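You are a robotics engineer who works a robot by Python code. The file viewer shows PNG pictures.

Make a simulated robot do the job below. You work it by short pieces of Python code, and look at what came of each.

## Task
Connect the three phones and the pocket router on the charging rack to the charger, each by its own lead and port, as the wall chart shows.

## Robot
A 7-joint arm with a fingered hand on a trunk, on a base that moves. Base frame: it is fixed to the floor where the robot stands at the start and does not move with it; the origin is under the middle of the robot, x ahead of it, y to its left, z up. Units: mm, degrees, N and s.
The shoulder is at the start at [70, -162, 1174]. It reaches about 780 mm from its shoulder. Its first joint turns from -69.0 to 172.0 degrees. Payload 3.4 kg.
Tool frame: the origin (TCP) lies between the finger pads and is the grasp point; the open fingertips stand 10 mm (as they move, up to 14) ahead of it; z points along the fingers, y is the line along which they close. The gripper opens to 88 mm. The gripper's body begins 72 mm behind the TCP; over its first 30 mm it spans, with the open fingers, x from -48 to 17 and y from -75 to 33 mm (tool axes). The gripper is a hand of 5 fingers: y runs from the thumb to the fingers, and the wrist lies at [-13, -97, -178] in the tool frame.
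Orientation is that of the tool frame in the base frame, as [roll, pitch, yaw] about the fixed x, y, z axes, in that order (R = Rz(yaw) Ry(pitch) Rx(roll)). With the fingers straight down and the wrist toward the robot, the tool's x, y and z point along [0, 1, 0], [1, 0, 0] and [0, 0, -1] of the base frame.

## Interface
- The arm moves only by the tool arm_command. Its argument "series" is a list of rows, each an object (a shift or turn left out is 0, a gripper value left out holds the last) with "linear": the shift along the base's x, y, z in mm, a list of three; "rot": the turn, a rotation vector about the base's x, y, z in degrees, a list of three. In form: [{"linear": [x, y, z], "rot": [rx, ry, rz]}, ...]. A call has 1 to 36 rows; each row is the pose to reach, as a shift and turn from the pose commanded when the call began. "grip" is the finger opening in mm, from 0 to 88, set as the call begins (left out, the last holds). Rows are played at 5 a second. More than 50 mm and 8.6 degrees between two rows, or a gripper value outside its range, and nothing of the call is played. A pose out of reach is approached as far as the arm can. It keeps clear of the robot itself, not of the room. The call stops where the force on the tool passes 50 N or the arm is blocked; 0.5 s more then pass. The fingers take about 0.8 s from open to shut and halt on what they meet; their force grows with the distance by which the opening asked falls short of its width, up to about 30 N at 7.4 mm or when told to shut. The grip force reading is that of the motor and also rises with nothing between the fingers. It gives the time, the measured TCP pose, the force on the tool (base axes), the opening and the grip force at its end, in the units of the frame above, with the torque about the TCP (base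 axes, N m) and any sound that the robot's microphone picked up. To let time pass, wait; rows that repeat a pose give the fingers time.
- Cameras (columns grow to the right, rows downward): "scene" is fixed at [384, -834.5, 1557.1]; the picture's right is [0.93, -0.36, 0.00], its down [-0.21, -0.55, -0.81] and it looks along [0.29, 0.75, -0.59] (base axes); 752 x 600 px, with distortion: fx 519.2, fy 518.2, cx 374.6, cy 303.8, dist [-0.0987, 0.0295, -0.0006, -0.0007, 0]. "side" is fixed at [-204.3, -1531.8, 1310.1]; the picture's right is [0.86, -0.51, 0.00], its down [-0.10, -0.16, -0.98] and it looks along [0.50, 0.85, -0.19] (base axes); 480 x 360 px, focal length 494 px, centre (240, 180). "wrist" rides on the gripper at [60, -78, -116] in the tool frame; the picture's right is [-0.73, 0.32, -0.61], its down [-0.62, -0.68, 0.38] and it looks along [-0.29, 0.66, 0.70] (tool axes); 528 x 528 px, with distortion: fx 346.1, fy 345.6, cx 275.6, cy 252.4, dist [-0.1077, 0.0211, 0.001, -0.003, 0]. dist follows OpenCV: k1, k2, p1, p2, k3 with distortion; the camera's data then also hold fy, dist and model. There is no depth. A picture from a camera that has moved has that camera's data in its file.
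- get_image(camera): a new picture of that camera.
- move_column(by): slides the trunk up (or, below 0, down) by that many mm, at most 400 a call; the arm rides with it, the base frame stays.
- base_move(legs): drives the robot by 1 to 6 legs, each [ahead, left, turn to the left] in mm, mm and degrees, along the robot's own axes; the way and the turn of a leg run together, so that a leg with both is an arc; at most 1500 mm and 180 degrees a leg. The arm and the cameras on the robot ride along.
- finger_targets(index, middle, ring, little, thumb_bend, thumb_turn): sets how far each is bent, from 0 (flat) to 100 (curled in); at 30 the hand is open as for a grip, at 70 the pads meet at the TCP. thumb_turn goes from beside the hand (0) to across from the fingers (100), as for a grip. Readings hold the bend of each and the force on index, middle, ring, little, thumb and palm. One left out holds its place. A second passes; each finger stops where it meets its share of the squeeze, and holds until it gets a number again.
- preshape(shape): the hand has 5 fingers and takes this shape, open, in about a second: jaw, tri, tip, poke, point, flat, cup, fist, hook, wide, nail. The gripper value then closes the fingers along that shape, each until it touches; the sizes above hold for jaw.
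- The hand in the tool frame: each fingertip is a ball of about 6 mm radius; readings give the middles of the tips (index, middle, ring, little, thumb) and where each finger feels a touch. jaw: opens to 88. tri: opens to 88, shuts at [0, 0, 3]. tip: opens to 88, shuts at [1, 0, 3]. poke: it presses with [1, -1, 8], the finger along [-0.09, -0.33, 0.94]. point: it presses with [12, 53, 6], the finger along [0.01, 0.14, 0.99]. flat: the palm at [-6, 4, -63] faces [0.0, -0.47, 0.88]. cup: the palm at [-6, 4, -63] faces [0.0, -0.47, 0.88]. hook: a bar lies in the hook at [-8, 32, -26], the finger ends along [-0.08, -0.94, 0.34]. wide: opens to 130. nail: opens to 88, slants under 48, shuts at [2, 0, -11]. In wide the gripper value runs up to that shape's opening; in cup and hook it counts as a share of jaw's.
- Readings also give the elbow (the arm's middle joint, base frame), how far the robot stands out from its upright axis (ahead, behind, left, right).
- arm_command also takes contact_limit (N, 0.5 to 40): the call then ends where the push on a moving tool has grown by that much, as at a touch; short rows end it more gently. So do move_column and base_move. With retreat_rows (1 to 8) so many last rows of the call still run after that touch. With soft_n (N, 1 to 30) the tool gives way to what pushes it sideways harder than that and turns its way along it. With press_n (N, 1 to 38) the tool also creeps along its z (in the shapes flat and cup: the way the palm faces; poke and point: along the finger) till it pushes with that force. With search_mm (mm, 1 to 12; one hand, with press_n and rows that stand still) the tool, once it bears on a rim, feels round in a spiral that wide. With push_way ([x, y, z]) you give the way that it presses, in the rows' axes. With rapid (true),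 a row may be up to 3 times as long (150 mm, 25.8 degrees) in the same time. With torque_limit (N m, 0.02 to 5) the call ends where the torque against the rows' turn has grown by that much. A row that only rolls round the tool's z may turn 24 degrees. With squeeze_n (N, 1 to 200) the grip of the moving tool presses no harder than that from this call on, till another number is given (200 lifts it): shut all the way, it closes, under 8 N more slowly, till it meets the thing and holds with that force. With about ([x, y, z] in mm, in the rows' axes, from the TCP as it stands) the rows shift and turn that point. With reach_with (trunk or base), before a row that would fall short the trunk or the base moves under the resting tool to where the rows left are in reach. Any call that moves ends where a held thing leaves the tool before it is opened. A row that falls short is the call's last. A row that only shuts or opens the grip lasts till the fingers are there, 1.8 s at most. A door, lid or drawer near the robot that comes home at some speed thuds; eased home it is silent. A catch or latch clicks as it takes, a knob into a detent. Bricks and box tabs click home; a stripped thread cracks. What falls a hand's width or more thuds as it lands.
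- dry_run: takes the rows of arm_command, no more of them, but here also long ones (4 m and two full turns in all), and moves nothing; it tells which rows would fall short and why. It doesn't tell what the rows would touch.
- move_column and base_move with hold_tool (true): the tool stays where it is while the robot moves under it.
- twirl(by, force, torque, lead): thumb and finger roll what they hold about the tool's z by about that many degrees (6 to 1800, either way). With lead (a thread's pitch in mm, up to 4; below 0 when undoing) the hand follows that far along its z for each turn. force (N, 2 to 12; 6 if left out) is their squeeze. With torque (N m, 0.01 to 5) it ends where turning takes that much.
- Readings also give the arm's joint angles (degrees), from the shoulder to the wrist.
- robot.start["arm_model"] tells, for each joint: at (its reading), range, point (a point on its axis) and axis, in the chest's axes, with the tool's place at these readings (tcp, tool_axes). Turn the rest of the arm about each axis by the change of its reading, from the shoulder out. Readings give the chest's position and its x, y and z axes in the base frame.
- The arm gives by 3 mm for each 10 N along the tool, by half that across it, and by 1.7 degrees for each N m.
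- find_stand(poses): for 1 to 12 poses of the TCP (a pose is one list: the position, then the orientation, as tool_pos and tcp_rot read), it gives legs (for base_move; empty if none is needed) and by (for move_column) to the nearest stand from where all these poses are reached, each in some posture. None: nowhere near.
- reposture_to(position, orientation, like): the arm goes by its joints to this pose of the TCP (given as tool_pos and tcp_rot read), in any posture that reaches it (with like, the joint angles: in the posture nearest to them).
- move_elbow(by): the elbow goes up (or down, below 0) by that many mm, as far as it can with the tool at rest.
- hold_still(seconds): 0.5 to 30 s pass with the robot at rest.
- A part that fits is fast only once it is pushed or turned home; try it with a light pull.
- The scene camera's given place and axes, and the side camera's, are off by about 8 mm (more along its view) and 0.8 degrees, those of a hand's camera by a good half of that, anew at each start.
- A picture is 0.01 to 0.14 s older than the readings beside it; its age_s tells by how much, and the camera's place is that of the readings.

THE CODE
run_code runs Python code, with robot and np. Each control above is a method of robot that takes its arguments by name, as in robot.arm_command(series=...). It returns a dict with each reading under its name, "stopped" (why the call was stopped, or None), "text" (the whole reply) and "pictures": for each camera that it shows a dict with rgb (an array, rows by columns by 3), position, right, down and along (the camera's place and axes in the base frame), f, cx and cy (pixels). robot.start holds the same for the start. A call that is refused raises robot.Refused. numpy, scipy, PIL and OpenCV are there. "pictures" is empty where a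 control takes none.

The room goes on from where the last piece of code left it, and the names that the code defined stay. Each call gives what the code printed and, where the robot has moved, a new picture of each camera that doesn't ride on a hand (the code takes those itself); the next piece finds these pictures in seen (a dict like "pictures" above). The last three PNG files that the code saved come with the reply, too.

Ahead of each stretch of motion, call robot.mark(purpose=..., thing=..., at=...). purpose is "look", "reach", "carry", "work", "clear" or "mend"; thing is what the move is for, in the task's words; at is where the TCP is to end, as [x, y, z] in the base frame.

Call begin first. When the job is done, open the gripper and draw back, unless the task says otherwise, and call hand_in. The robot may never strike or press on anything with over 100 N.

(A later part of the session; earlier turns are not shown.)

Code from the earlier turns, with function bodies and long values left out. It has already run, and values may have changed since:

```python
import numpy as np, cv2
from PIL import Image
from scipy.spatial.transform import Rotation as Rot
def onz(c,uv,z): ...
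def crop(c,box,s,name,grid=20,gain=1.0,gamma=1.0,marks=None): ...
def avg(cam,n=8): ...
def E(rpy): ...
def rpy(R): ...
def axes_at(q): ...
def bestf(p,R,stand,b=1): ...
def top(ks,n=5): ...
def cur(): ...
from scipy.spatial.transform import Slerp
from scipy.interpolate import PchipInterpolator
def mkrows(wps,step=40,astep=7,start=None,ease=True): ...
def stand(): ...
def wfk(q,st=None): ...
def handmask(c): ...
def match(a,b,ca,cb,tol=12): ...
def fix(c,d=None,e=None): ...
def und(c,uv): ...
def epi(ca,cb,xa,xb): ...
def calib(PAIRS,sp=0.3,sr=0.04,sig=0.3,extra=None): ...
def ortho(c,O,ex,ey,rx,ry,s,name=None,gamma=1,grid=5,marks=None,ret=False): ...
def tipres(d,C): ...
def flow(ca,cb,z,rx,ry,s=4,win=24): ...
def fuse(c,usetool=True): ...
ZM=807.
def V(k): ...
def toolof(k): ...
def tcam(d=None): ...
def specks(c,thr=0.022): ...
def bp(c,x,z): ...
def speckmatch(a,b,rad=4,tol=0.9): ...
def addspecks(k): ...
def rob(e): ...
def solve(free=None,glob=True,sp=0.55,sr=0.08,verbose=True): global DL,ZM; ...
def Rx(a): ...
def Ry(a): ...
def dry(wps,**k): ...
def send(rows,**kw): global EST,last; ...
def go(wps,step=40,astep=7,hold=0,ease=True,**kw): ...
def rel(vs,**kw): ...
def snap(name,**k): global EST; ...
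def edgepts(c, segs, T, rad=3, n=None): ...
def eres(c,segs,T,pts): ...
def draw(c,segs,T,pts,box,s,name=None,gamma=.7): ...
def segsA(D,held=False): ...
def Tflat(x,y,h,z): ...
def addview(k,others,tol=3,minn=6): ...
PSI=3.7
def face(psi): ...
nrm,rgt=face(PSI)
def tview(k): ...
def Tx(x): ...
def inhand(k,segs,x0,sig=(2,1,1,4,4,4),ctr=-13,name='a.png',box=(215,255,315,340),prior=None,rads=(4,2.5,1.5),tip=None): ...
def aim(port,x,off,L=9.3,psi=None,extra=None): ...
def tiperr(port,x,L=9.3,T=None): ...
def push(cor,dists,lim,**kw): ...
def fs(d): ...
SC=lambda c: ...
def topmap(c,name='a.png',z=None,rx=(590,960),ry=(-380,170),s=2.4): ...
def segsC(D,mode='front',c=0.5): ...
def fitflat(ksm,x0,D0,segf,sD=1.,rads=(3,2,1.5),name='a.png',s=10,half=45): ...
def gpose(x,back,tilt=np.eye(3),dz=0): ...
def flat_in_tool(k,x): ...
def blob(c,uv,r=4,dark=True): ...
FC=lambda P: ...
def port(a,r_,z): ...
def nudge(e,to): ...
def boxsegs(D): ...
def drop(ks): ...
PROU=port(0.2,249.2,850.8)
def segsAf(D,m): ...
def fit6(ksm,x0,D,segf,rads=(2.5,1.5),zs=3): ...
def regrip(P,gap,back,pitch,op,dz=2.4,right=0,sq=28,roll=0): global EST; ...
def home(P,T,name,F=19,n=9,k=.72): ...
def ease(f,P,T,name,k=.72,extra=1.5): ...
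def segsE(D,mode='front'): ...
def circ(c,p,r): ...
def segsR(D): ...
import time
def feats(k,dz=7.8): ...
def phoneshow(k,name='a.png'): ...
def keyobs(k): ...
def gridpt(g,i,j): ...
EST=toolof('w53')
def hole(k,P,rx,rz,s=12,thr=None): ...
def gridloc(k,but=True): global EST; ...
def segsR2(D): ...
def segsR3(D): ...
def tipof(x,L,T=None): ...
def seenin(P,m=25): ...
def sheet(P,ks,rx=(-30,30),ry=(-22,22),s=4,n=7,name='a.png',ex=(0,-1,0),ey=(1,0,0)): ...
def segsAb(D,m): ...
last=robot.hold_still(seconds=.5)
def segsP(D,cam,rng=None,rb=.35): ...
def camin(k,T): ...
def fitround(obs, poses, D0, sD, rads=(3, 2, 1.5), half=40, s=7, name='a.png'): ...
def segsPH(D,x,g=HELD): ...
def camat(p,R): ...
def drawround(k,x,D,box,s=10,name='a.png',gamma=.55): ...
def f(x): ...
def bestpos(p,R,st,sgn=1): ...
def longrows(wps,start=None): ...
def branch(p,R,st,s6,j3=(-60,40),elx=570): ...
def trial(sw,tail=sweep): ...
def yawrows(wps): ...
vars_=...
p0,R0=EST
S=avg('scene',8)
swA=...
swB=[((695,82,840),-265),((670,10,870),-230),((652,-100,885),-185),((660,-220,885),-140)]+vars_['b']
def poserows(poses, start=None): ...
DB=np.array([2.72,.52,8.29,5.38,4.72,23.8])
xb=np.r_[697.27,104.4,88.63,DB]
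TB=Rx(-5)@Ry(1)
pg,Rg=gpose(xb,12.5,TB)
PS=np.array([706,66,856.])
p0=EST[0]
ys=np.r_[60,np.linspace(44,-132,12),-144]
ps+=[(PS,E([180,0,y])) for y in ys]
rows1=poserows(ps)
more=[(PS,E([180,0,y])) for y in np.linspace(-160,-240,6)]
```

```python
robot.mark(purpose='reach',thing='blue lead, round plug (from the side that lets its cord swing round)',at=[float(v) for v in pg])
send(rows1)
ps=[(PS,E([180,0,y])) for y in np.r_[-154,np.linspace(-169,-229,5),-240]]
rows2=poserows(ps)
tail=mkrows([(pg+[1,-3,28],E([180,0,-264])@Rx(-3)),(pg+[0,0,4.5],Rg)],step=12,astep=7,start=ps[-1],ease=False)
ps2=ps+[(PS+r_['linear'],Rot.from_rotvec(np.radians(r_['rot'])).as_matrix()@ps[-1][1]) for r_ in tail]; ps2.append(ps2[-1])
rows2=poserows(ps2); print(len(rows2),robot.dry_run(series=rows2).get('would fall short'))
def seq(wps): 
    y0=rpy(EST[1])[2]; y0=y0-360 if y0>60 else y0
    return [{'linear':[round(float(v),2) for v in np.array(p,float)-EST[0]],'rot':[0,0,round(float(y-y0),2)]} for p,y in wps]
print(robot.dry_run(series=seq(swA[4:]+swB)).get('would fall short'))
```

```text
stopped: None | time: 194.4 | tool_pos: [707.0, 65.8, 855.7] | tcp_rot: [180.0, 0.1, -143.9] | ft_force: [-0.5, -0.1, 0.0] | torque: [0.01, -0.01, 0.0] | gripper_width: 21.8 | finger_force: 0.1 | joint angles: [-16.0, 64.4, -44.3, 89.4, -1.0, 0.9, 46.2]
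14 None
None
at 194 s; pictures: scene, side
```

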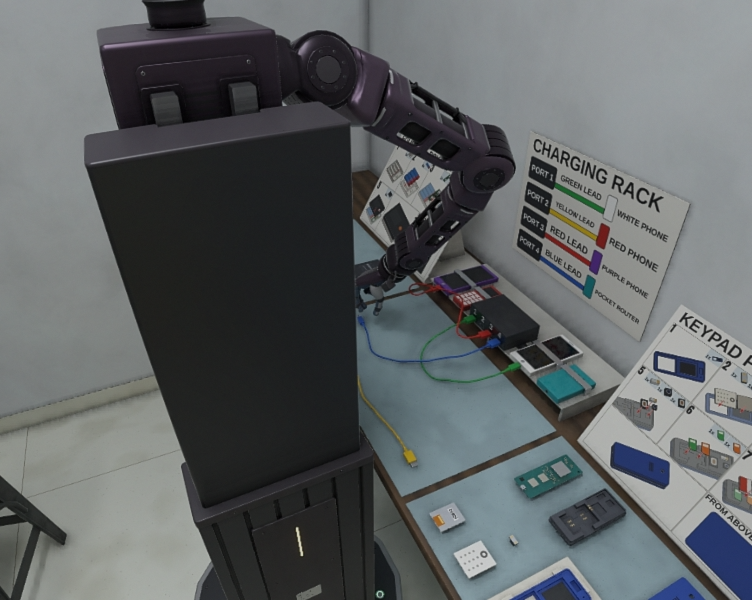

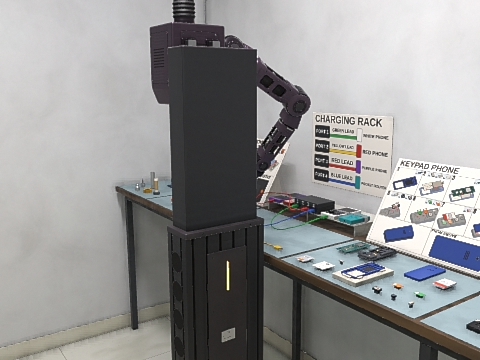

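```python
send(rows2)
time.sleep(.3); snap('w82')
x=fitround([('w82',0,{'near':(2,12),'rear':False})],[xb[:3]],DB,np.full(6,.03),rads=(2.5,1.5),half=45,s=10)
xb=x.copy(); pg,Rg=gpose(xb,12.5,TB); print(pg,rpy(Rg),'now',EST[0],rpy(EST[1])); print(flat_in_tool('w82',xb),last['fingertips'])
```

```text
stopped: None | time: 197.5 | tool_pos: [697.1, 91.7, 817.1] | tcp_rot: [175.1, -0.9, 89.0] | ft_force: [-0.3, 0.2, -0.2] | torque: [0.02, -0.02, -0.02] | gripper_width: 21.8 | finger_force: 0.0 | joint angles: [-9.9, -1.6, 10.2, 80.9, -44.2, -72.4, 100.6]
speck links {'w2': 12, 'w3': 30, 'w5': 28, 'w6': 16, 'w32': 20, 'w33': 48, 'w34': 45, 'w52': 6, 'w53': 9, 'w54': 10, 'w55': 8, 'w56': 8, 'w57': 6, 'w58': 6, 'w59': 7, 'w61': 7, 'w62': 9, 'w63': 8, 'w64': 8, 'w65': 14, 'w76': 92, 'w77': 97, 'w78': 97, 'w80': 71, 'w81': 87}
w82 [-0.66  0.47 -0.47  0.03 -0.04 -0.03] +- [0.02 0.03 0.04] tool [696.18  92.4  816.7 ] [175.04  -0.88  88.98]
round fit [697.21 104.61  88.38] [ 2.73  0.52  8.29  5.44  4.77 23.8 ] 0.12
[696.86  92.11 812.6 ] [175.    -1.    88.46] now [696.18  92.4  816.7 ] [175.04  -0.88  88.98]
[12.08  0.03  9.05  4.95 -0.93  0.52] [[7.3, 16.5, 2.6], [-8.8, 17.3, 2.7], [-21.7, -5.8, -47.2], [-31.3, -6.5, -51.6], [0.1, -18.0, 2.8]]
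at 198 s; pictures: scene, side, a.png
```

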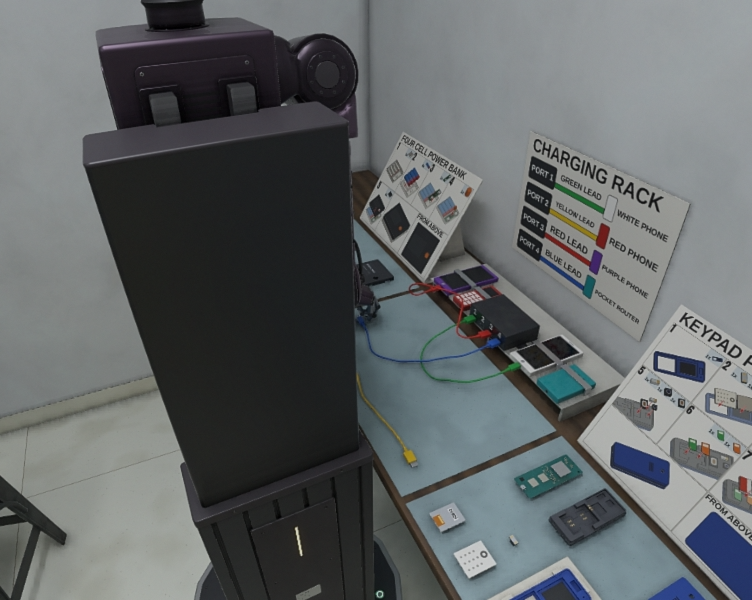

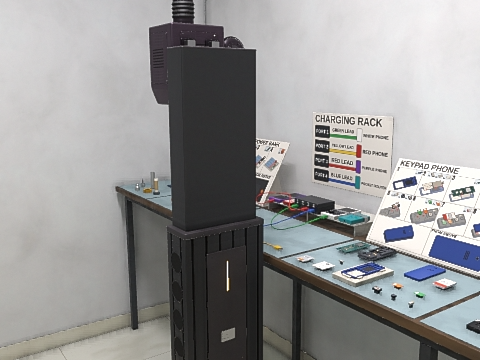

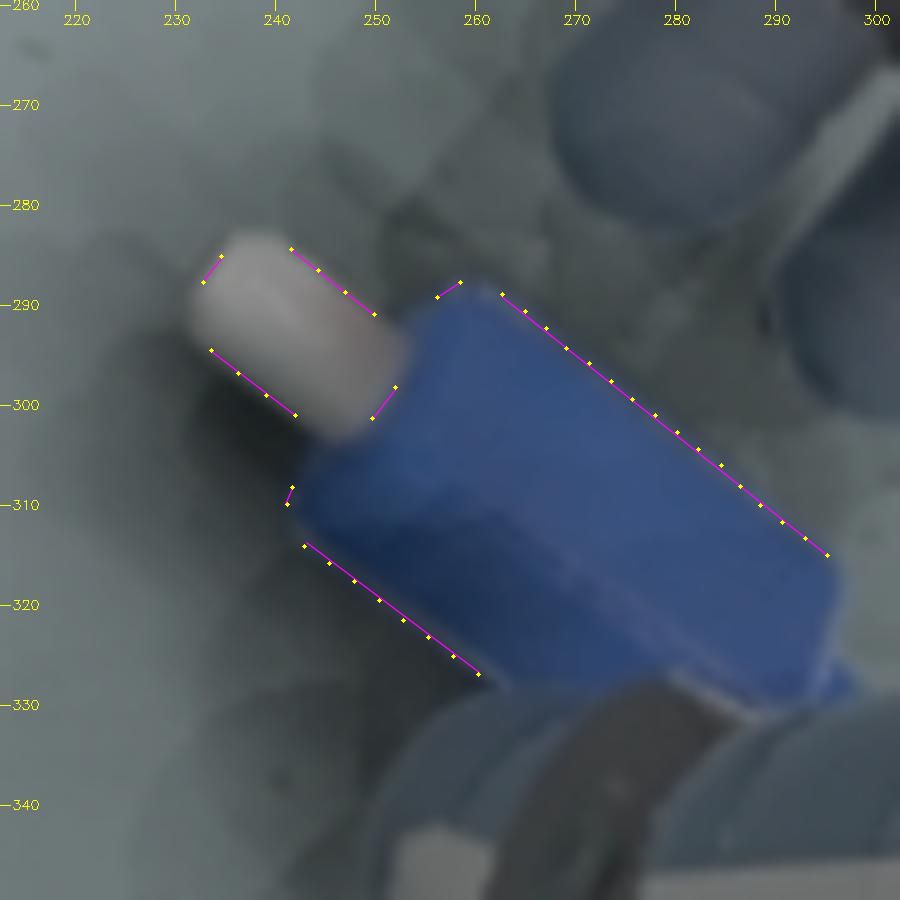

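```python
d=(pg-EST[0])*.75; z0=EST[0][2]
rv=np.degrees(Rot.from_matrix(E([180,0,xb[2]])@Rx(-4)@Ry(1)@EST[1].T).as_rotvec())
send([{'linear':[float(d[0]),float(d[1]),z-z0],'rot':[float(v) for v in rv]} for z in (813.6,812.6,812.0,811.6,811.6,811.6,811.6,811.6)],grip=0,squeeze_n=20)
print(last['fingertips'],last['finger forces'],last.get('touch'))
time.sleep(.4); snap('w83')
pri=flat_in_tool('w83',xb); print(pri)
xh=inhand('w83',segsPH(DB,pri),pri,tip=DB[2],rads=(3,2,1.5),sig=(2,2,.4,4,4,4))
```

```text
stopped: None | time: 199.3 | tool_pos: [698.1, 93.4, 812.6] | tcp_rot: [175.8, -1.3, 88.4] | ft_force: [-2.0, -0.1, 3.9] | torque: [0.0, 0.09, -0.01] | gripper_width: 4.6 | finger_force: 19.5 | joint angles: [-9.5, -1.4, 10.8, 80.0, -43.2, -71.6, 101.0]
    mean force : [-1.15, -0.05, 3.97]
    touch : [[3.9, 4.8, 3.7], [-4.4, 4.3, 1.1], None, None, [0.2, -7.2, 3.4]]
[[4.3, 7.6, 3.1], [-4.8, 7.9, 3.1], [-21.4, -5.6, -52.1], [-30.4, -6.5, -56.2], [0.0, -9.7, 1.9]] [11.4, 11.2, 0.0, 0.0, 23.5, 0.1] [[3.9, 4.8, 3.7], [-4.4, 4.3, 1.1], None, None, [0.2, -7.2, 3.4]]
speck links {'w2': 11, 'w3': 29, 'w5': 26, 'w6': 17, 'w32': 16, 'w33': 50, 'w34': 46, 'w53': 8, 'w54': 8, 'w55': 6, 'w56': 6, 'w59': 6, 'w62': 8, 'w63': 7, 'w64': 7, 'w65': 11, 'w76': 90, 'w77': 96, 'w78': 98, 'w80': 72, 'w81': 86, 'w82': 107}
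w83 [-0.18 -0.73  0.62  0.05  0.05 -0.1 ] +- [0.02 0.03 0.03] tool [697.23  92.59 813.11] [175.92  -1.26  88.28]
[11.89 -0.77  5.46  4.09 -1.25 -0.19]
w83 in hand [12.3  -0.74  5.31  6.67 -0.74 -0.55] +- [0.2  0.32 0.46 2.52 1.45 1.05] res 0.14 centre [-0.7  -0.61  5.15] tip [20.59 -0.82  5.42]
at 199 s; pictures: scene, side, a.png
```

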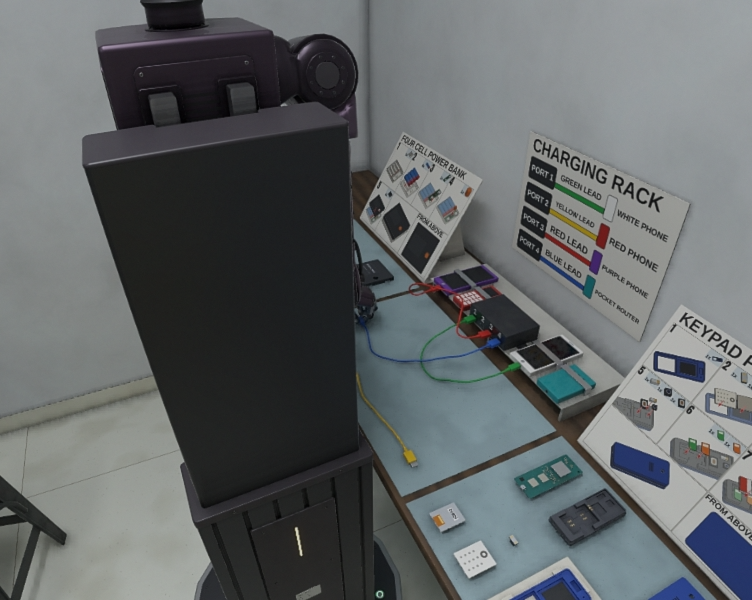

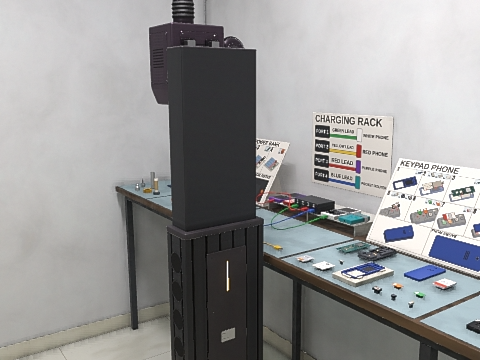

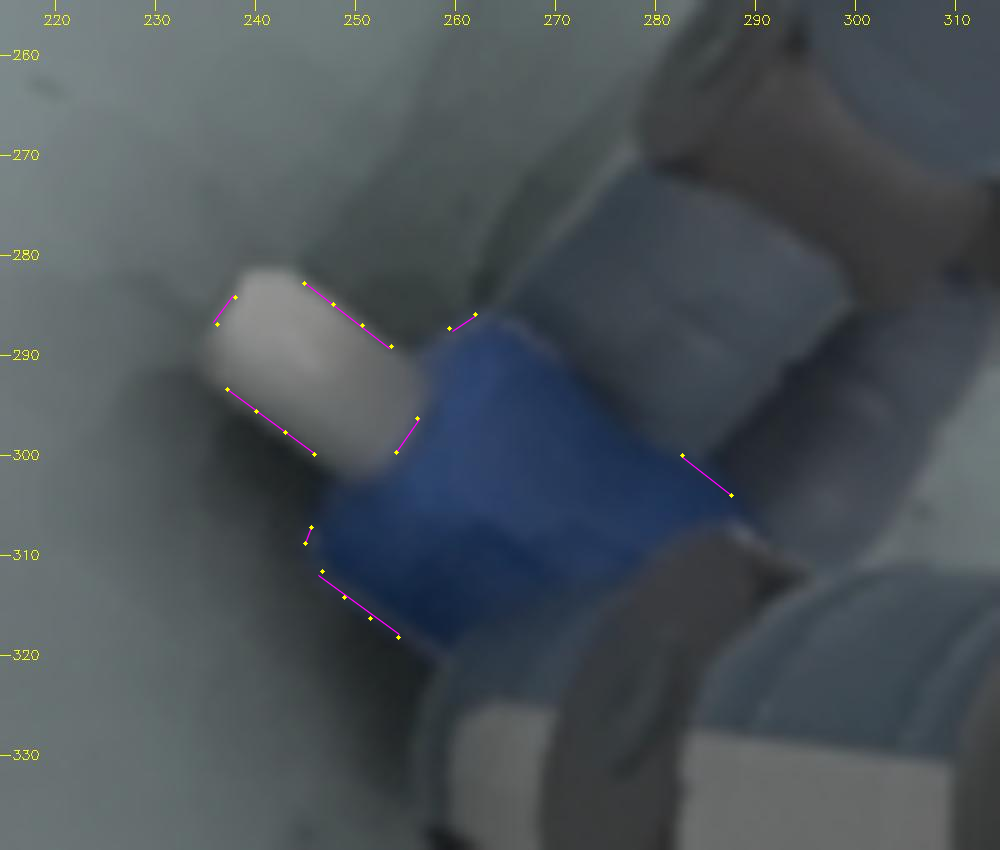

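```python
def yawpath(keys,step=45,astep=8.2,start=None):
    # keys: (p,yaw(unwrapped),pitch,roll); first key = present pose
    K=np.array([list(k[0])+list(k[1:]) for k in keys],float); Rk=lambda k:E([180,0,k[3]])@Ry(k[4])@Rx(k[5])
    s=np.r_[0,np.cumsum([max(np.linalg.norm(b[:3]-a[:3])/step,abs(b[3]-a[3])/astep,abs(b[4]-a[4])/astep) for a,b in zip(K,K[1:])])]
    f=PchipInterpolator(s,K); u=np.linspace(0,s[-1],600); Kk=f(u); Rr=Rot.from_matrix(np.array([Rk(k) for k in Kk]))
    c=np.r_[0,np.cumsum(np.maximum(np.linalg.norm(np.diff(Kk[:,:3],axis=0),axis=1)/step,np.degrees((Rr[1:]*Rr[:-1].inv()).magnitude())/astep))]
    n=int(np.ceil(c[-1])); w=np.r_[.5,np.ones(n-1),.5]; t=np.cumsum(w)/w.sum()*c[-1]
    return [(k[:3],Rk(k)) for k in f(np.interp(t,c,u))]
def arc(H,PI):
    z=lambda t:855+H*t
    return [(EST[0],-271.7,1.3,-4),((695,88,840),-269,4,-4),((672,45,z(.45)),-248,PI*.55,-4),((648,-55,z(.88)),-210,PI*.92,-4),((642,-140,z(1)),-177,PI,-4),((652,-225,z(.88)),-145,PI*.92,-4),((685,-310,z(.5)),-110,PI*.55,-4),((730,-350,z(.15)),-80,PI*.2,-5),((800,-345,868),-40,1,-6),((862,-305,860),-4,1,-6),((884,-299,858),3.7,1,-6)]
for H,PI in ((150,35),(120,35),(120,25),(90,30)):
    ps=yawpath(arc(H,PI)); sub=ps[1::2] if len(ps)%2==0 else ps[::2]
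    print(H,PI,len(ps),robot.dry_run(series=poserows(sub)).get('would fall short'))
```

```text
150 35 37 row 6, 7, 8, 9, 10, 18, 19 (row 6: joint 1, 7 at its end (1 is at the shoulder); short by 8.0 mm and 3.0 degrees; another posture of the arm reaches the last pose; with reach_with the robot looks for a place from which the rows are in reach)
120 35 37 row 5, 10, 11, 12, 16, 17, 18, 19 (row 5: joint 1 at its end (1 is at the shoulder); short by 12.0 mm and 4.0 degrees; another posture of the arm reaches the last pose; with reach_with the robot looks for a place from which the rows are in reach)
120 25 36 row 17, 18 (row 17: joint 3, 5 at its end (1 is at the shoulder); short by 36.0 mm and 16.0 degrees; another posture of the arm reaches the last pose; with reach_with the robot looks for a place from which the rows are in reach)
90 30 36 row 17, 18 (row 17: joint 3, 5 at its end (1 is at the shoulder); short by 37.0 mm and 16.0 degrees; another posture of the arm reaches the last pose; with reach_with the robot looks for a place from which the rows are in reach)
at 199 s; pictures: scene, side
```

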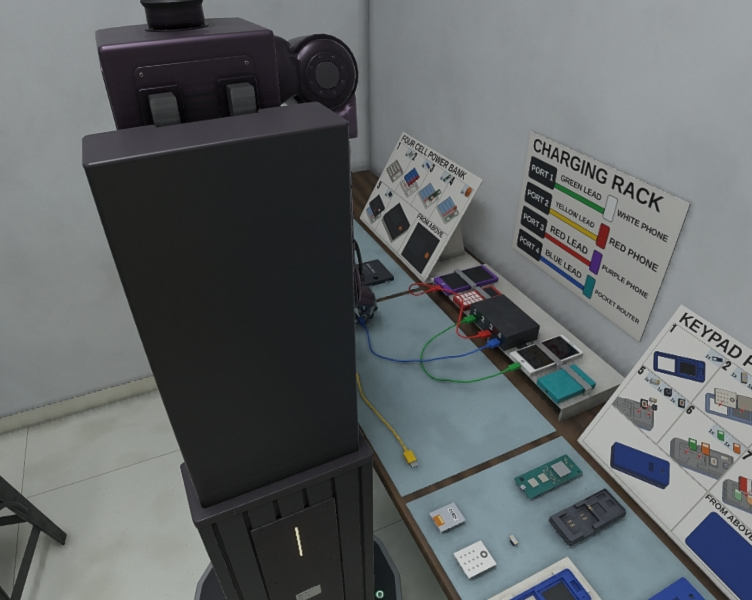

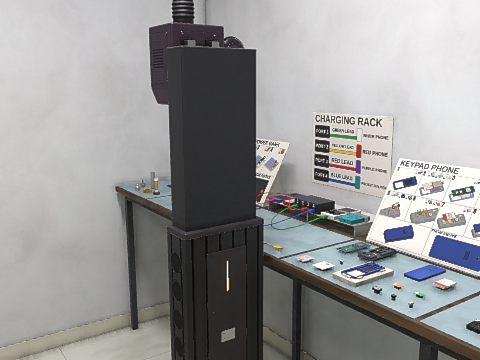

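```python
def arc2(H,PI,tail):
    return arc(H,PI)[:6]+tail
tails={'1':[((680,-295,925),-108,16,-4),((720,-325,880),-72,5,-5),((780,-325,868),-30,1,-6),((850,-303,860),0,1,-6),((884,-299,858),3.7,1,-6)],
 '2':[((680,-300,925),-100,16,-4),((720,-330,885),-55,5,-5),((780,-320,868),-15,1,-6),((850,-303,860),3,1,-6),((884,-299,858),3.7,1,-6)],
 '3':[((685,-305,925),-112,16,-4),((745,-340,880),-85,5,-5),((820,-335,868),-45,1,-6),((868,-305,860),-8,1,-6),((884,-299,858),3.7,1,-6)],
 '4':[((680,-295,925),-108,20,-4),((720,-330,885),-72,15,-5),((785,-335,870),-35,10,-6),((855,-305,860),-3,4,-6),((884,-299,858),3.7,1,-6)]}
for k,t in tails.items():
    ps=yawpath(arc2(120,25,t),astep=8.3); print(k,len(ps),robot.dry_run(series=poserows(ps[:36])).get('would fall short'))
```

```text
1 36 row 32, 33, 34, 35, 36 (row 32: joint 3, 5 at its end (1 is at the shoulder); short by 10.0 mm and 6.0 degrees; another posture of the arm reaches the last pose; with reach_with the robot looks for a place from which the rows are in reach)
2 36 row 31, 32, 33, 34, 35, 36 (row 31: joint 3, 5 at its end (1 is at the shoulder); short by 4.0 mm and 2.0 degrees; another posture of the arm reaches the last pose; with reach_with the robot looks for a place from which the rows are in reach)
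3 36 row 32, 33, 34, 35, 36 (row 32: joint 3, 5 at its end (1 is at the shoulder); short by 5.0 mm and 3.0 degrees; another posture of the arm reaches the last pose; with reach_with the robot looks for a place from which the rows are in reach)
4 36 row 31, 32, 33, 34, 35, 36 (row 31: joint 3, 5 at its end (1 is at the shoulder); short by 15.0 mm and 8.0 degrees; another posture of the arm reaches the last pose; with reach_with the robot looks for a place from which the rows are in reach)
at 199 s; pictures: scene, side
```

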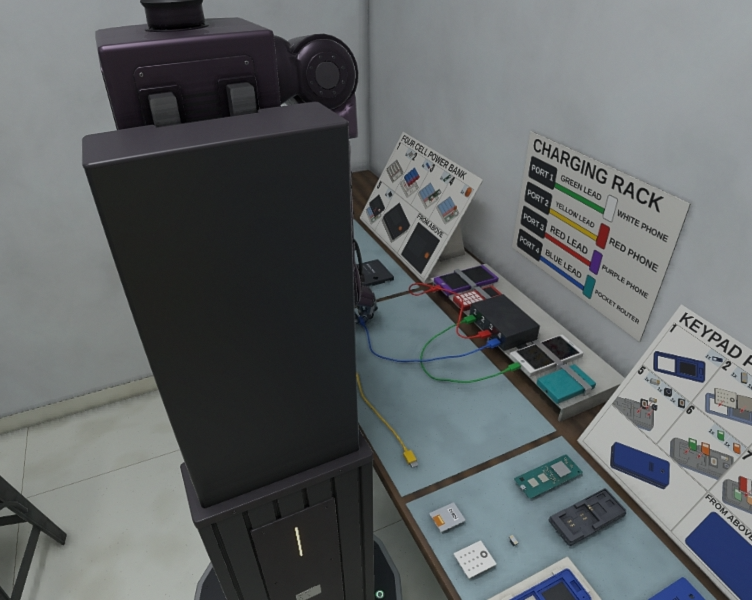

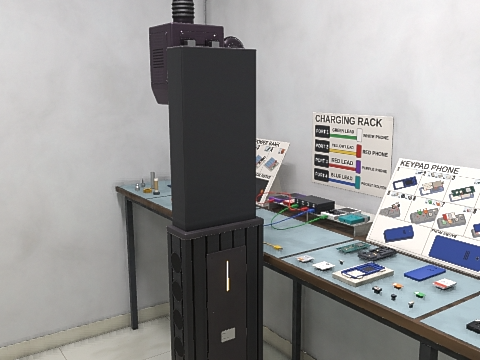

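```python
def arc3(H,PI,r5,r6,r7,r8):
    z=lambda t:855+H*t
    return [(EST[0],-271.7,1.3,-4),((695,88,840),-269,4,-4),((672,45,z(.45)),-248,PI*.55,-4),((648,-55,z(.88)),-210,PI*.92,-4),((642,-140,z(1)),-177,PI,r5*.5),((652,-225,z(.88)),-145,PI*.8,r5),((682,-300,z(.55)),-110,PI*.45,r6),((722,-335,z(.2)),-76,PI*.15,r7),((790,-332,868),-35,1,r8),((855,-304,860),-2,1,-6),((884,-299,858),3.7,1,-6)]
t0=time.time()
for a in [(120,25,10,20,15,0),(120,25,-4,10,20,8),(120,25,20,25,10,-4),(120,25,-15,-15,-8,-6),(110,15,-4,-4,-5,-6),(110,15,10,15,10,0),(100,5,-4,-4,-5,-6),(120,25,0,25,25,10)]:
    ps=yawpath(arc3(*a),astep=8.3); sub=ps[1::2] if len(ps)%2==0 else ps[::2]
    w=robot.dry_run(series=poserows(sub)).get('would fall short'); print(a,len(ps),w and w[:75],round(time.time()-t0))
```

```text
(120, 25, 10, 20, 15, 0) 37 row 18, 19 (row 18: joint 3, 5 at its end (1 is at the shoulder); short by  1
(120, 25, -4, 10, 20, 8) 37 None 2
(120, 25, 20, 25, 10, -4) 38 row 18, 19 (row 18: joint 3, 5 at its end (1 is at the shoulder); short by  3
(120, 25, -15, -15, -8, -6) 36 row 16, 17, 18 (row 16: joint 3, 5 at its end (1 is at the shoulder); short 5
(110, 15, -4, -4, -5, -6) 35 row 16, 17, 18 (row 16: joint 3, 5 at its end (1 is at the shoulder); short 6
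(110, 15, 10, 15, 10, 0) 36 row 17, 18 (row 17: joint 3, 5 at its end (1 is at the shoulder); short by  7
(100, 5, -4, -4, -5, -6) 35 row 16, 17, 18 (row 16: joint 3, 5 at its end (1 is at the shoulder); short 9
(120, 25, 0, 25, 25, 10) 38 None 10
at 199 s; pictures: scene, side
```

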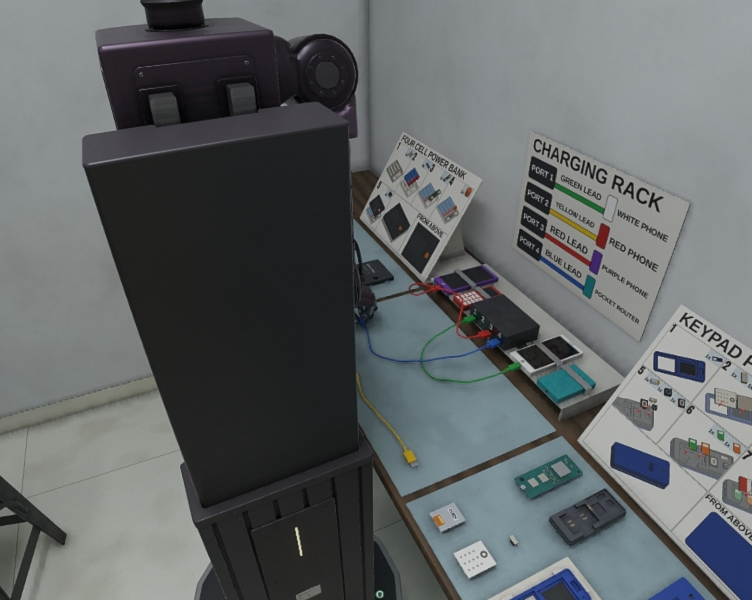

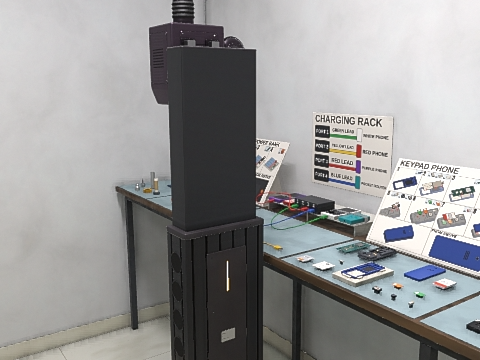

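```python
keys=arc3(120,25,-4,15,24,10)
ps=yawpath(keys,astep=8.3); sub=ps[1::2] if len(ps)%2==0 else ps[::2]; w=robot.dry_run(series=poserows(sub)).get('would fall short'); print(w)
ps=yawpath(keys[:8],astep=8.0); rows=poserows(ps); w2=robot.dry_run(series=rows).get('would fall short'); print(len(rows),w2)
if w is None and w2 is None:
    robot.mark(purpose='carry',thing='blue lead, round plug to pocket router',at=[float(v) for v in PROU-13*nrm+[0,0,5]])
    send(rows)
    print(last['fingertips'],last['finger forces'],last.get('touch'))
    snap('w84')
    x=inhand('w84',segsPH(DB,xh),xh,tip=DB[2],rads=(3,2,1.5))
    crop(V('w84'),(0,0,528,528),2,'b.png',gamma=.7)
```

```text
None
28 None
stopped: None | time: 206.4 | tool_pos: [723.7, -335.9, 879.3] | tcp_rot: [-156.2, -3.5, -75.8] | ft_force: [-0.2, 0.2, 0.1] | torque: [0.01, 0.0, -0.01] | gripper_width: 0.0 | finger_force: 13.6 | joint angles: [-39.2, 67.3, -78.3, 101.7, -50.0, -28.0, 27.3]
    touch : [[3.4, 12.9, 5.5], None, None, None, [-0.3, 1.0, 3.3]]
[[2.7, 11.7, 5.4], [-7.4, 1.0, 2.0], [-21.0, -4.1, -54.6], [-30.9, -4.8, -60.0], [0.6, 0.2, 1.5]] [15.4, 0.1, 0.0, 0.0, 23.9, 0.1] [[3.4, 12.9, 5.5], None, None, None, [-0.3, 1.0, 3.3]]
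speck links {'w8': 6, 'w16': 37, 'w17': 36, 'w20': 7, 'w32': 7, 'w35': 7, 'w37': 13, 'w38': 15, 'w44': 15, 'w45': 74, 'w46': 69, 'w47': 71, 'w48': 74, 'w49': 72, 'w50': 76, 'w66': 43, 'w67': 44, 'w68': 9, 'w69': 10, 'w70': 7, 'w71': 12, 'w72': 13, 'w73': 14, 'w74': 12, 'w75': 11, 'w76': 9, 'w77': 7, 'w78': 6, 'w79': 34, 'w80': 6, 'w81': 9}
w84 [-0.03 -0.42 -0.21  0.03  0.04  0.06] +- [0.09 0.05 0.03] tool [ 724.18 -334.69  879.13] [-156.15   -3.39  -75.65]
w84 in hand [10.91  0.78  5.18  6.49 -2.42  4.08] +- [0.42 0.77 1.03 3.95 2.96 2.27] res 0.25 centre [-2.05 -0.14  4.63] tip [19.17  1.37  5.53]
at 207 s; pictures: scene, side, a.png, b.png
```

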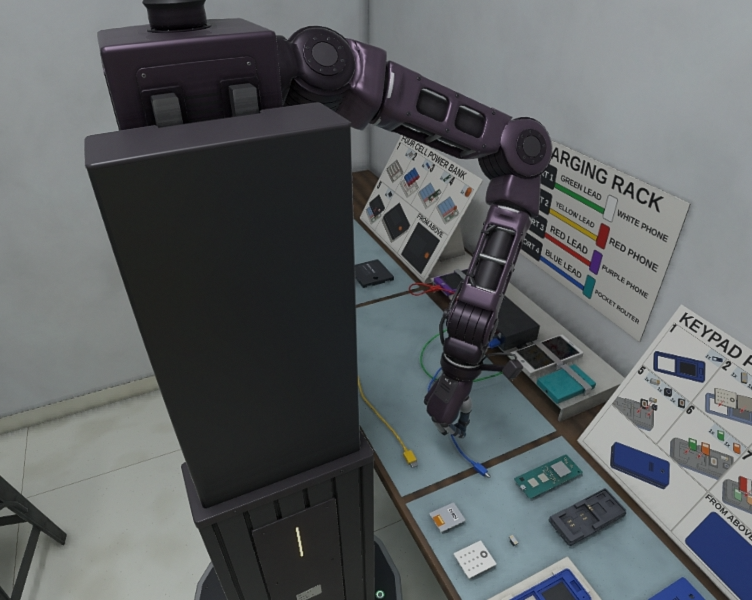

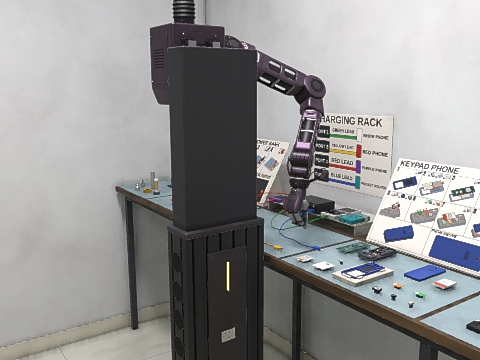

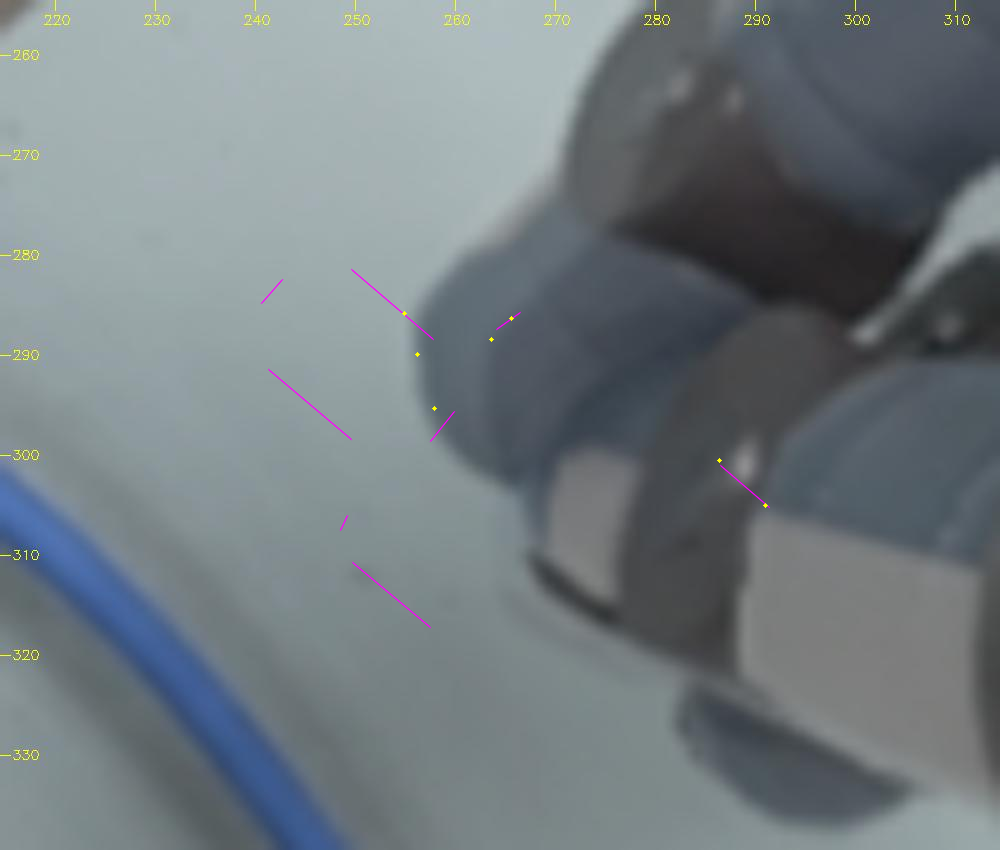

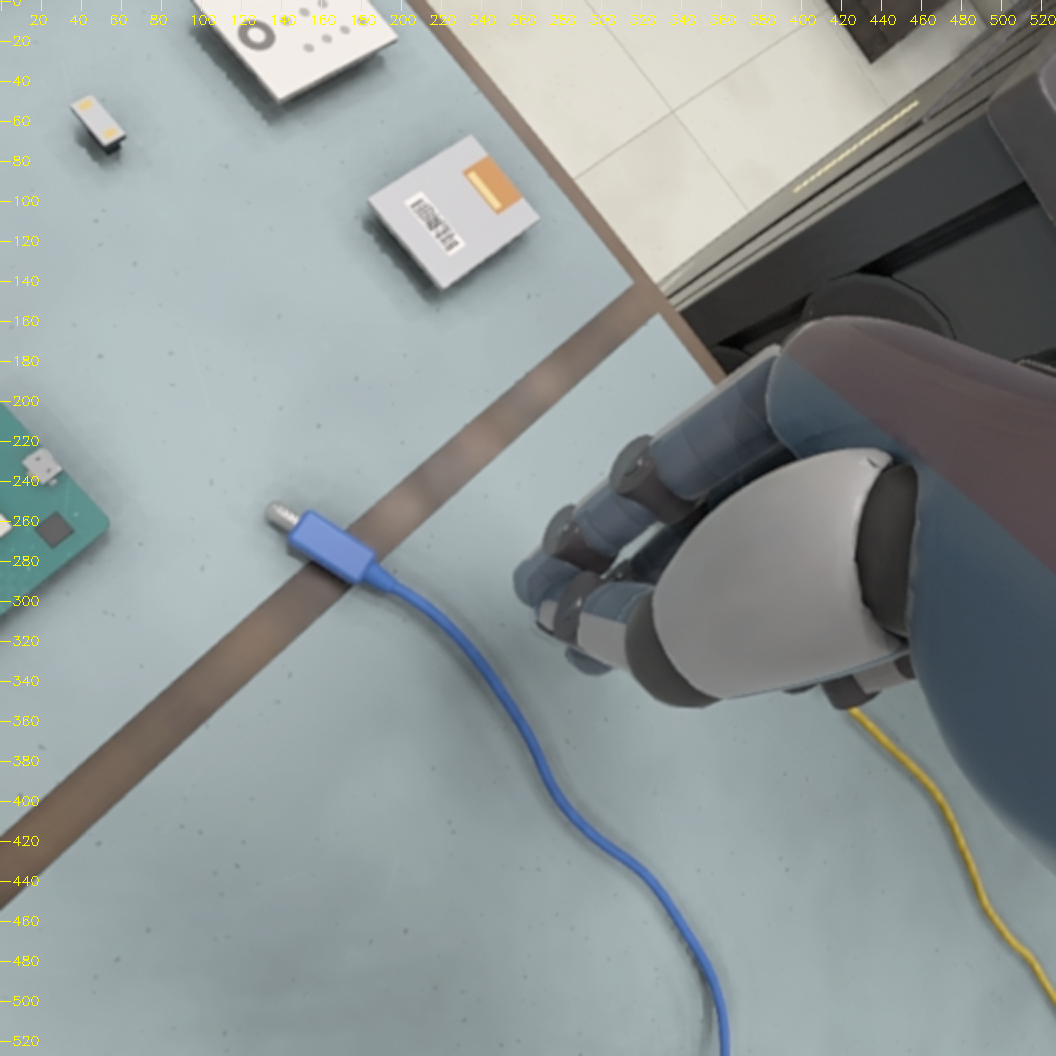

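```python
P=onz(V('w84'),(150,266),ZM+5); Q=onz(V('w84'),(183,284),ZM+5); print(P,Q)
h=np.degrees(np.arctan2(*(P-Q)[[1,0]])); print(h)
x=fitround([('w84',0,{})],[(P[0],P[1],h)],DB,np.array([.03,.03,.03,.5,.5,.03]),rads=(4,3,2,1.5),half=35,s=12)
ortho(V('w84'),[x[0],x[1],ZM],(0,-1,0),(1,0,0),(-50,30),(-35,35),12,'b.png',gamma=.7)
S=avg('scene',8); S0=robot.start['pictures']['scene']
a=[]
for im in (S0,S):
    crop(im,(400,420,680,600),3,'_t.jpg',0); a.append(np.array(Image.open('_t.jpg')))
Image.fromarray(np.hstack(a)).save('c.png')
```

```text
[ 749.41 -384.23  808.1 ] [ 741.31 -364.55  808.1 ]
-67.64655886781411
Traceback (most recent call last):
  File "code157", line 3, in <module>
    x=fitround([('w84',0,{})],[(P[0],P[1],h)],DB,np.array([.03,.03,.03,.5,.5,.03]),rads=(4,3,2,1.5),half=35,s=12)
  File "code132", line 23, in fitround
    r=least_squares(lambda x:np.r_[np.concatenate([rob(eres(V(k),sg(x,k,i,g),Tf(x,i),P[k])/.3) for k,i,g in obs]),(x[3*n:]-D0)/sD],x); x=r.x
  File "code132", line 23, in <lambda>
    r=least_squares(lambda x:np.r_[np.concatenate([rob(eres(V(k),sg(x,k,i,g),Tf(x,i),P[k])/.3) for k,i,g in obs]),(x[3*n:]-D0)/sD],x); x=r.x
                                                       ~~~~^^^^^^^^^^^^^^^^^^^^^^^^^^^^^^^
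  File "code25", line 22, in eres
    i=np.array([p[0] for p in pts]); P=np.array([p[1] for p in pts]); d=U[i,1]-U[i,0]; d/=np.linalg.norm(d,axis=1)[:,None]
                                                                        ~^^^^^
IndexError: index 4 is out of bounds for axis 0 with size 4
at 207 s; pictures: none, as the robot has not moved
```

```python
def segsQ(D,m):
    r,ch,L,W,T,LB=D; rb=.35; v=np.array([-.45,-.89]); n=np.array([-v[1],v[0]])
    return [((1.5,*(r*n)),(L-1.6,*(r*n))),((1.5,*(-r*n)),(L-1.6,*(-r*n))),((L,*(.4*r*n)),(L,*(-.4*r*n))),((-2,-W+rb,T-rb),(-LB+2,-W+rb,T-rb)),((-2,W-rb,-T+rb),(-LB+2,W-rb,-T+rb)),((-rb,-W+1.5,-T+rb),(-rb,W-1.5,-T+rb)),((-LB+rb,W-1.2,-T+rb),(-LB+rb,W-2.2,-T+rb))]
print(camin('w84',Tflat(749,-384,-68,ZM+4.7)))
x=fitflat([('w84','f')],[749.4,-384.2,-68],DB,segsQ,sD=np.array([.03,.03,.03,.5,.5,.03]),rads=(4,3,2,1.5),half=35,s=12)
ortho(V('w84'),[x[0],x[1],ZM],(0,-1,0),(1,0,0),(-50,30),(-35,35),12,'b.png',gamma=.7)
S=avg('scene',8); S0=robot.start['pictures']['scene']
a=[]
for im in (S0,S):
    crop(im,(400,420,680,600),3,'_t.jpg',0); a.append(np.array(Image.open('_t.jpg')))
Image.fromarray(np.hstack(a)).save('c.png')
```

```text
[   0.36  -17.35 -206.73]
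flat fit [ 748.78 -384.8   -70.74    2.72    0.52    8.29    5.33    4.88   23.8 ] 0.25
at 207 s; pictures: a.png, b.png, c.png
```

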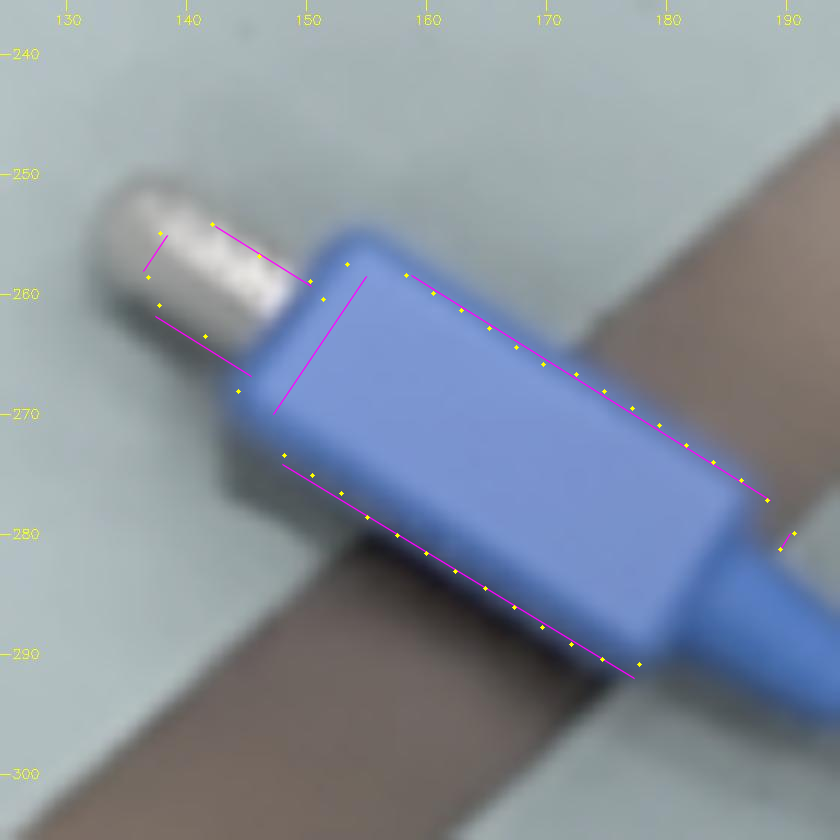

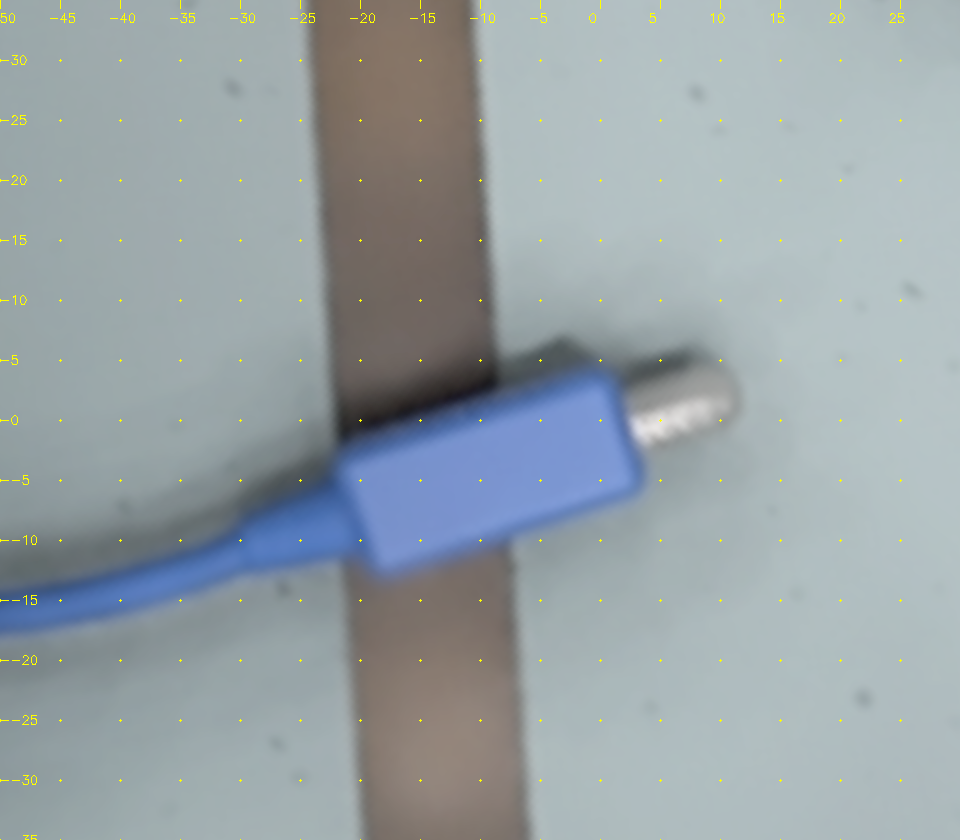

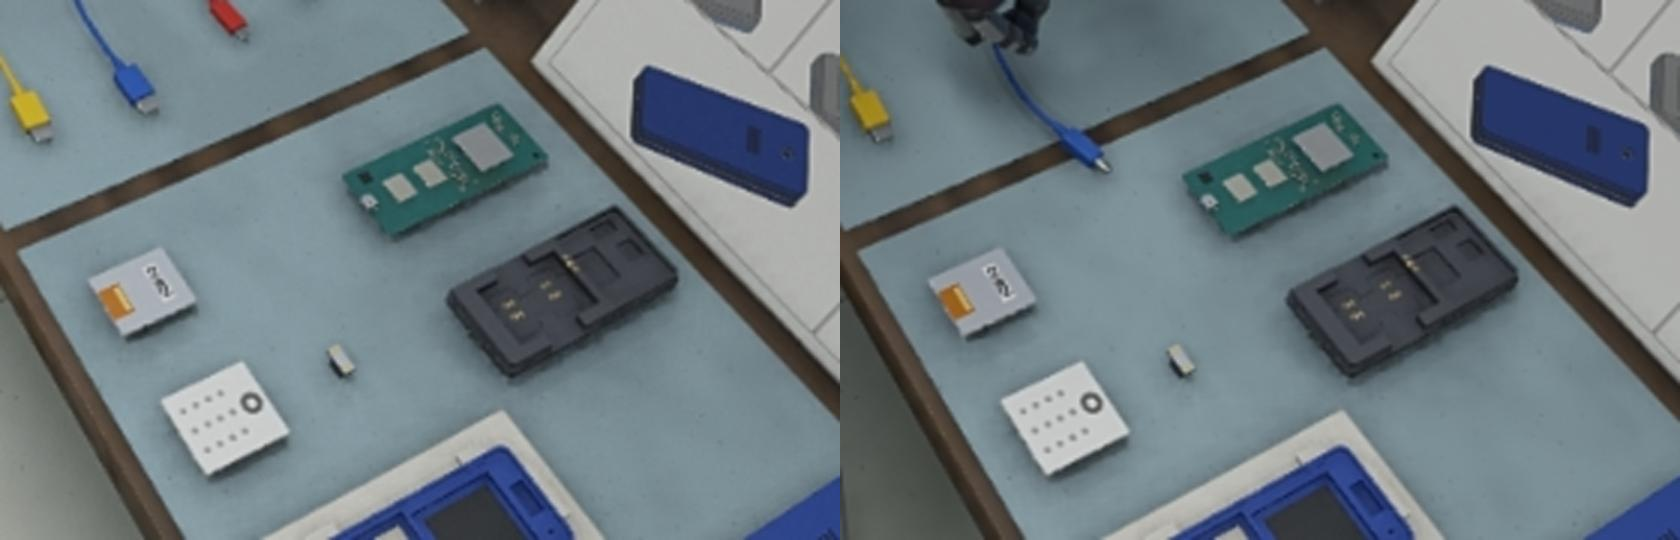

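```python
xb=np.r_[748.8,-386.4,-71.8,DB]; TB=Rx(-5)@Ry(5); pg,Rg=gpose(xb,13.5,TB); print(pg)
Rf=E([180,0,PSI])@TB
carry=[(pg+[1,0,25],Rg),([800,-352,858],E([180,0,-42])@TB),([858,-308,858],E([180,0,-6])@TB),(PROU-38*nrm+[0,0,5],Rf),(PROU-12*nrm+[0,0,4],Rf)]
def chk(wps):
    rows=mkrows(wps,60,14,start=EST,ease=False); w=robot.dry_run(series=rows).get('would fall short'); print(len(rows),w and w[:150]); return w is None
chk([(pg+[0,0,30],Rg),(pg,Rg)]+carry)
for ro in (40,55):
    chk([([735,-355,865],E([180,0,-72])@Rx(ro)),(pg+[0,0,30],Rg),(pg,Rg)]+carry)
print(branch(pg,Rg,stand(),1,(-140,40),0),branch(pg,Rg,stand(),-1,(-140,40),0))
print(branch(carry[-1][0],Rf,stand(),1,(-140,40),0),branch(carry[-1][0],Rf,stand(),-1,(-140,40),0))
```

```text
[ 744.58 -373.58  812.6 ]
11 row 8, 9, 10, 11 (row 8: joint 3, 5 at its end (1 is at the shoulder); short by 7.0 mm and 3.0 degrees; another posture of the arm reaches the last po
13 row 10, 11, 12, 13 (row 10: joint 3, 5 at its end (1 is at the shoulder); short by 3.0 mm and 1.0 degrees; another posture of the arm reaches the last
16 row 13, 14, 15, 16 (row 13: joint 3, 5 at its end (1 is at the shoulder); short by 5.0 mm and 2.0 degrees; another posture of the arm reaches the last
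(np.float64(39.0), array([-25.,  52., -91.,  51.,  12.,  42., -32.]), array([ 798., -203., 1214.])) (np.float64(22.9), array([ -11.,   49., -124.,   51., -137.,  -47.,  134.]), array([ 787., -170., 1193.]))
(np.float64(40.0), array([  -3.,   70., -104.,   69.,  -90.,   26.,    8.]), array([ 844., -121., 1273.])) (np.float64(9.9), array([-53.,  38.,  14.,  69.,  39., -71., 161.]), array([ 774., -288., 1238.]))
at 207 s; pictures: scene, side
```

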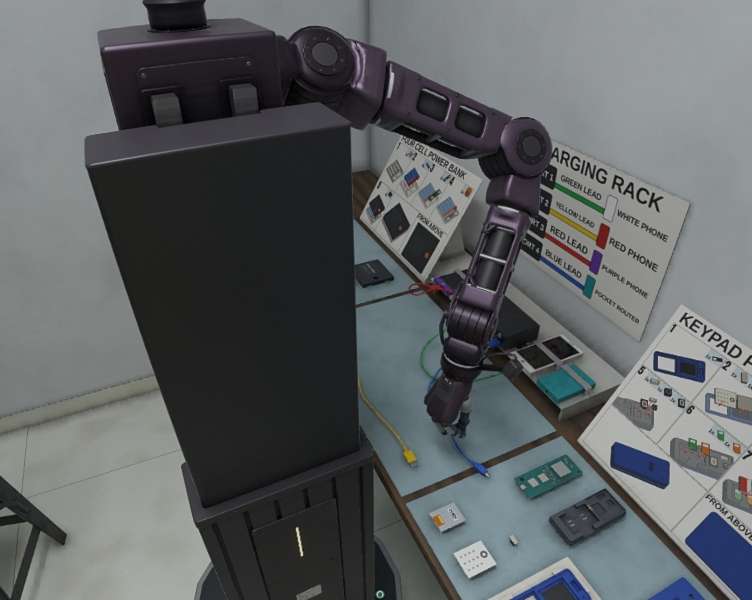

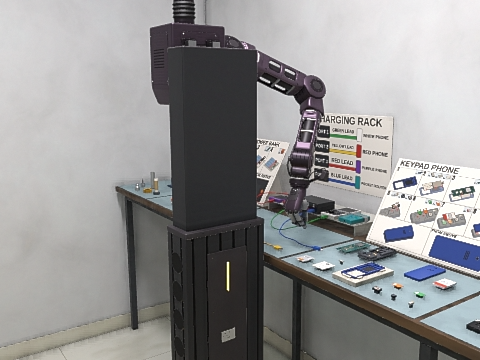

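```python
qa=np.array(last['joint angles']); pa=pg+[-1,3,32]
qb=branch(pa,Rg,stand(),1,(-95,-80),0)[1]; print(qa,qb)
ps=[]
pA,RA=wfk(qa); pB,RB=wfk(qb); dA=Rot.from_matrix(EST[1]@RA.T); dB=Rot.from_matrix(Rg@RB.T)
for t in np.linspace(0,1,8)[1:]:
    p,R=wfk(qa+(qb-qa)*t); R=Slerp([0,1],Rot.concatenate([dA,dB]))(t).as_matrix()@R
    ps.append((EST[0]+(pa-EST[0])*t,R)); print(np.round(p),np.round(rpy(R)))
chk(ps+[(pg,Rg)]+carry)
```

```text
[-39.2  67.3 -78.3 101.7 -50.  -28.   27.3] [-26.  60. -92.  65.  16.  36. -37.]
[ 735. -371.  874.] [-162.  -10.  -71.]
[ 742. -397.  872.] [-169.  -15.  -68.]
[ 744. -414.  871.] [-175.  -18.  -67.]
[ 744. -420.  868.] [-179.  -18.  -67.]
[ 742. -415.  863.] [177. -16. -68.]
[ 741. -399.  855.] [176. -12. -70.]
[ 743. -372.  846.] [175.  -5. -71.]
12 None
at 207 s; pictures: scene, side
```

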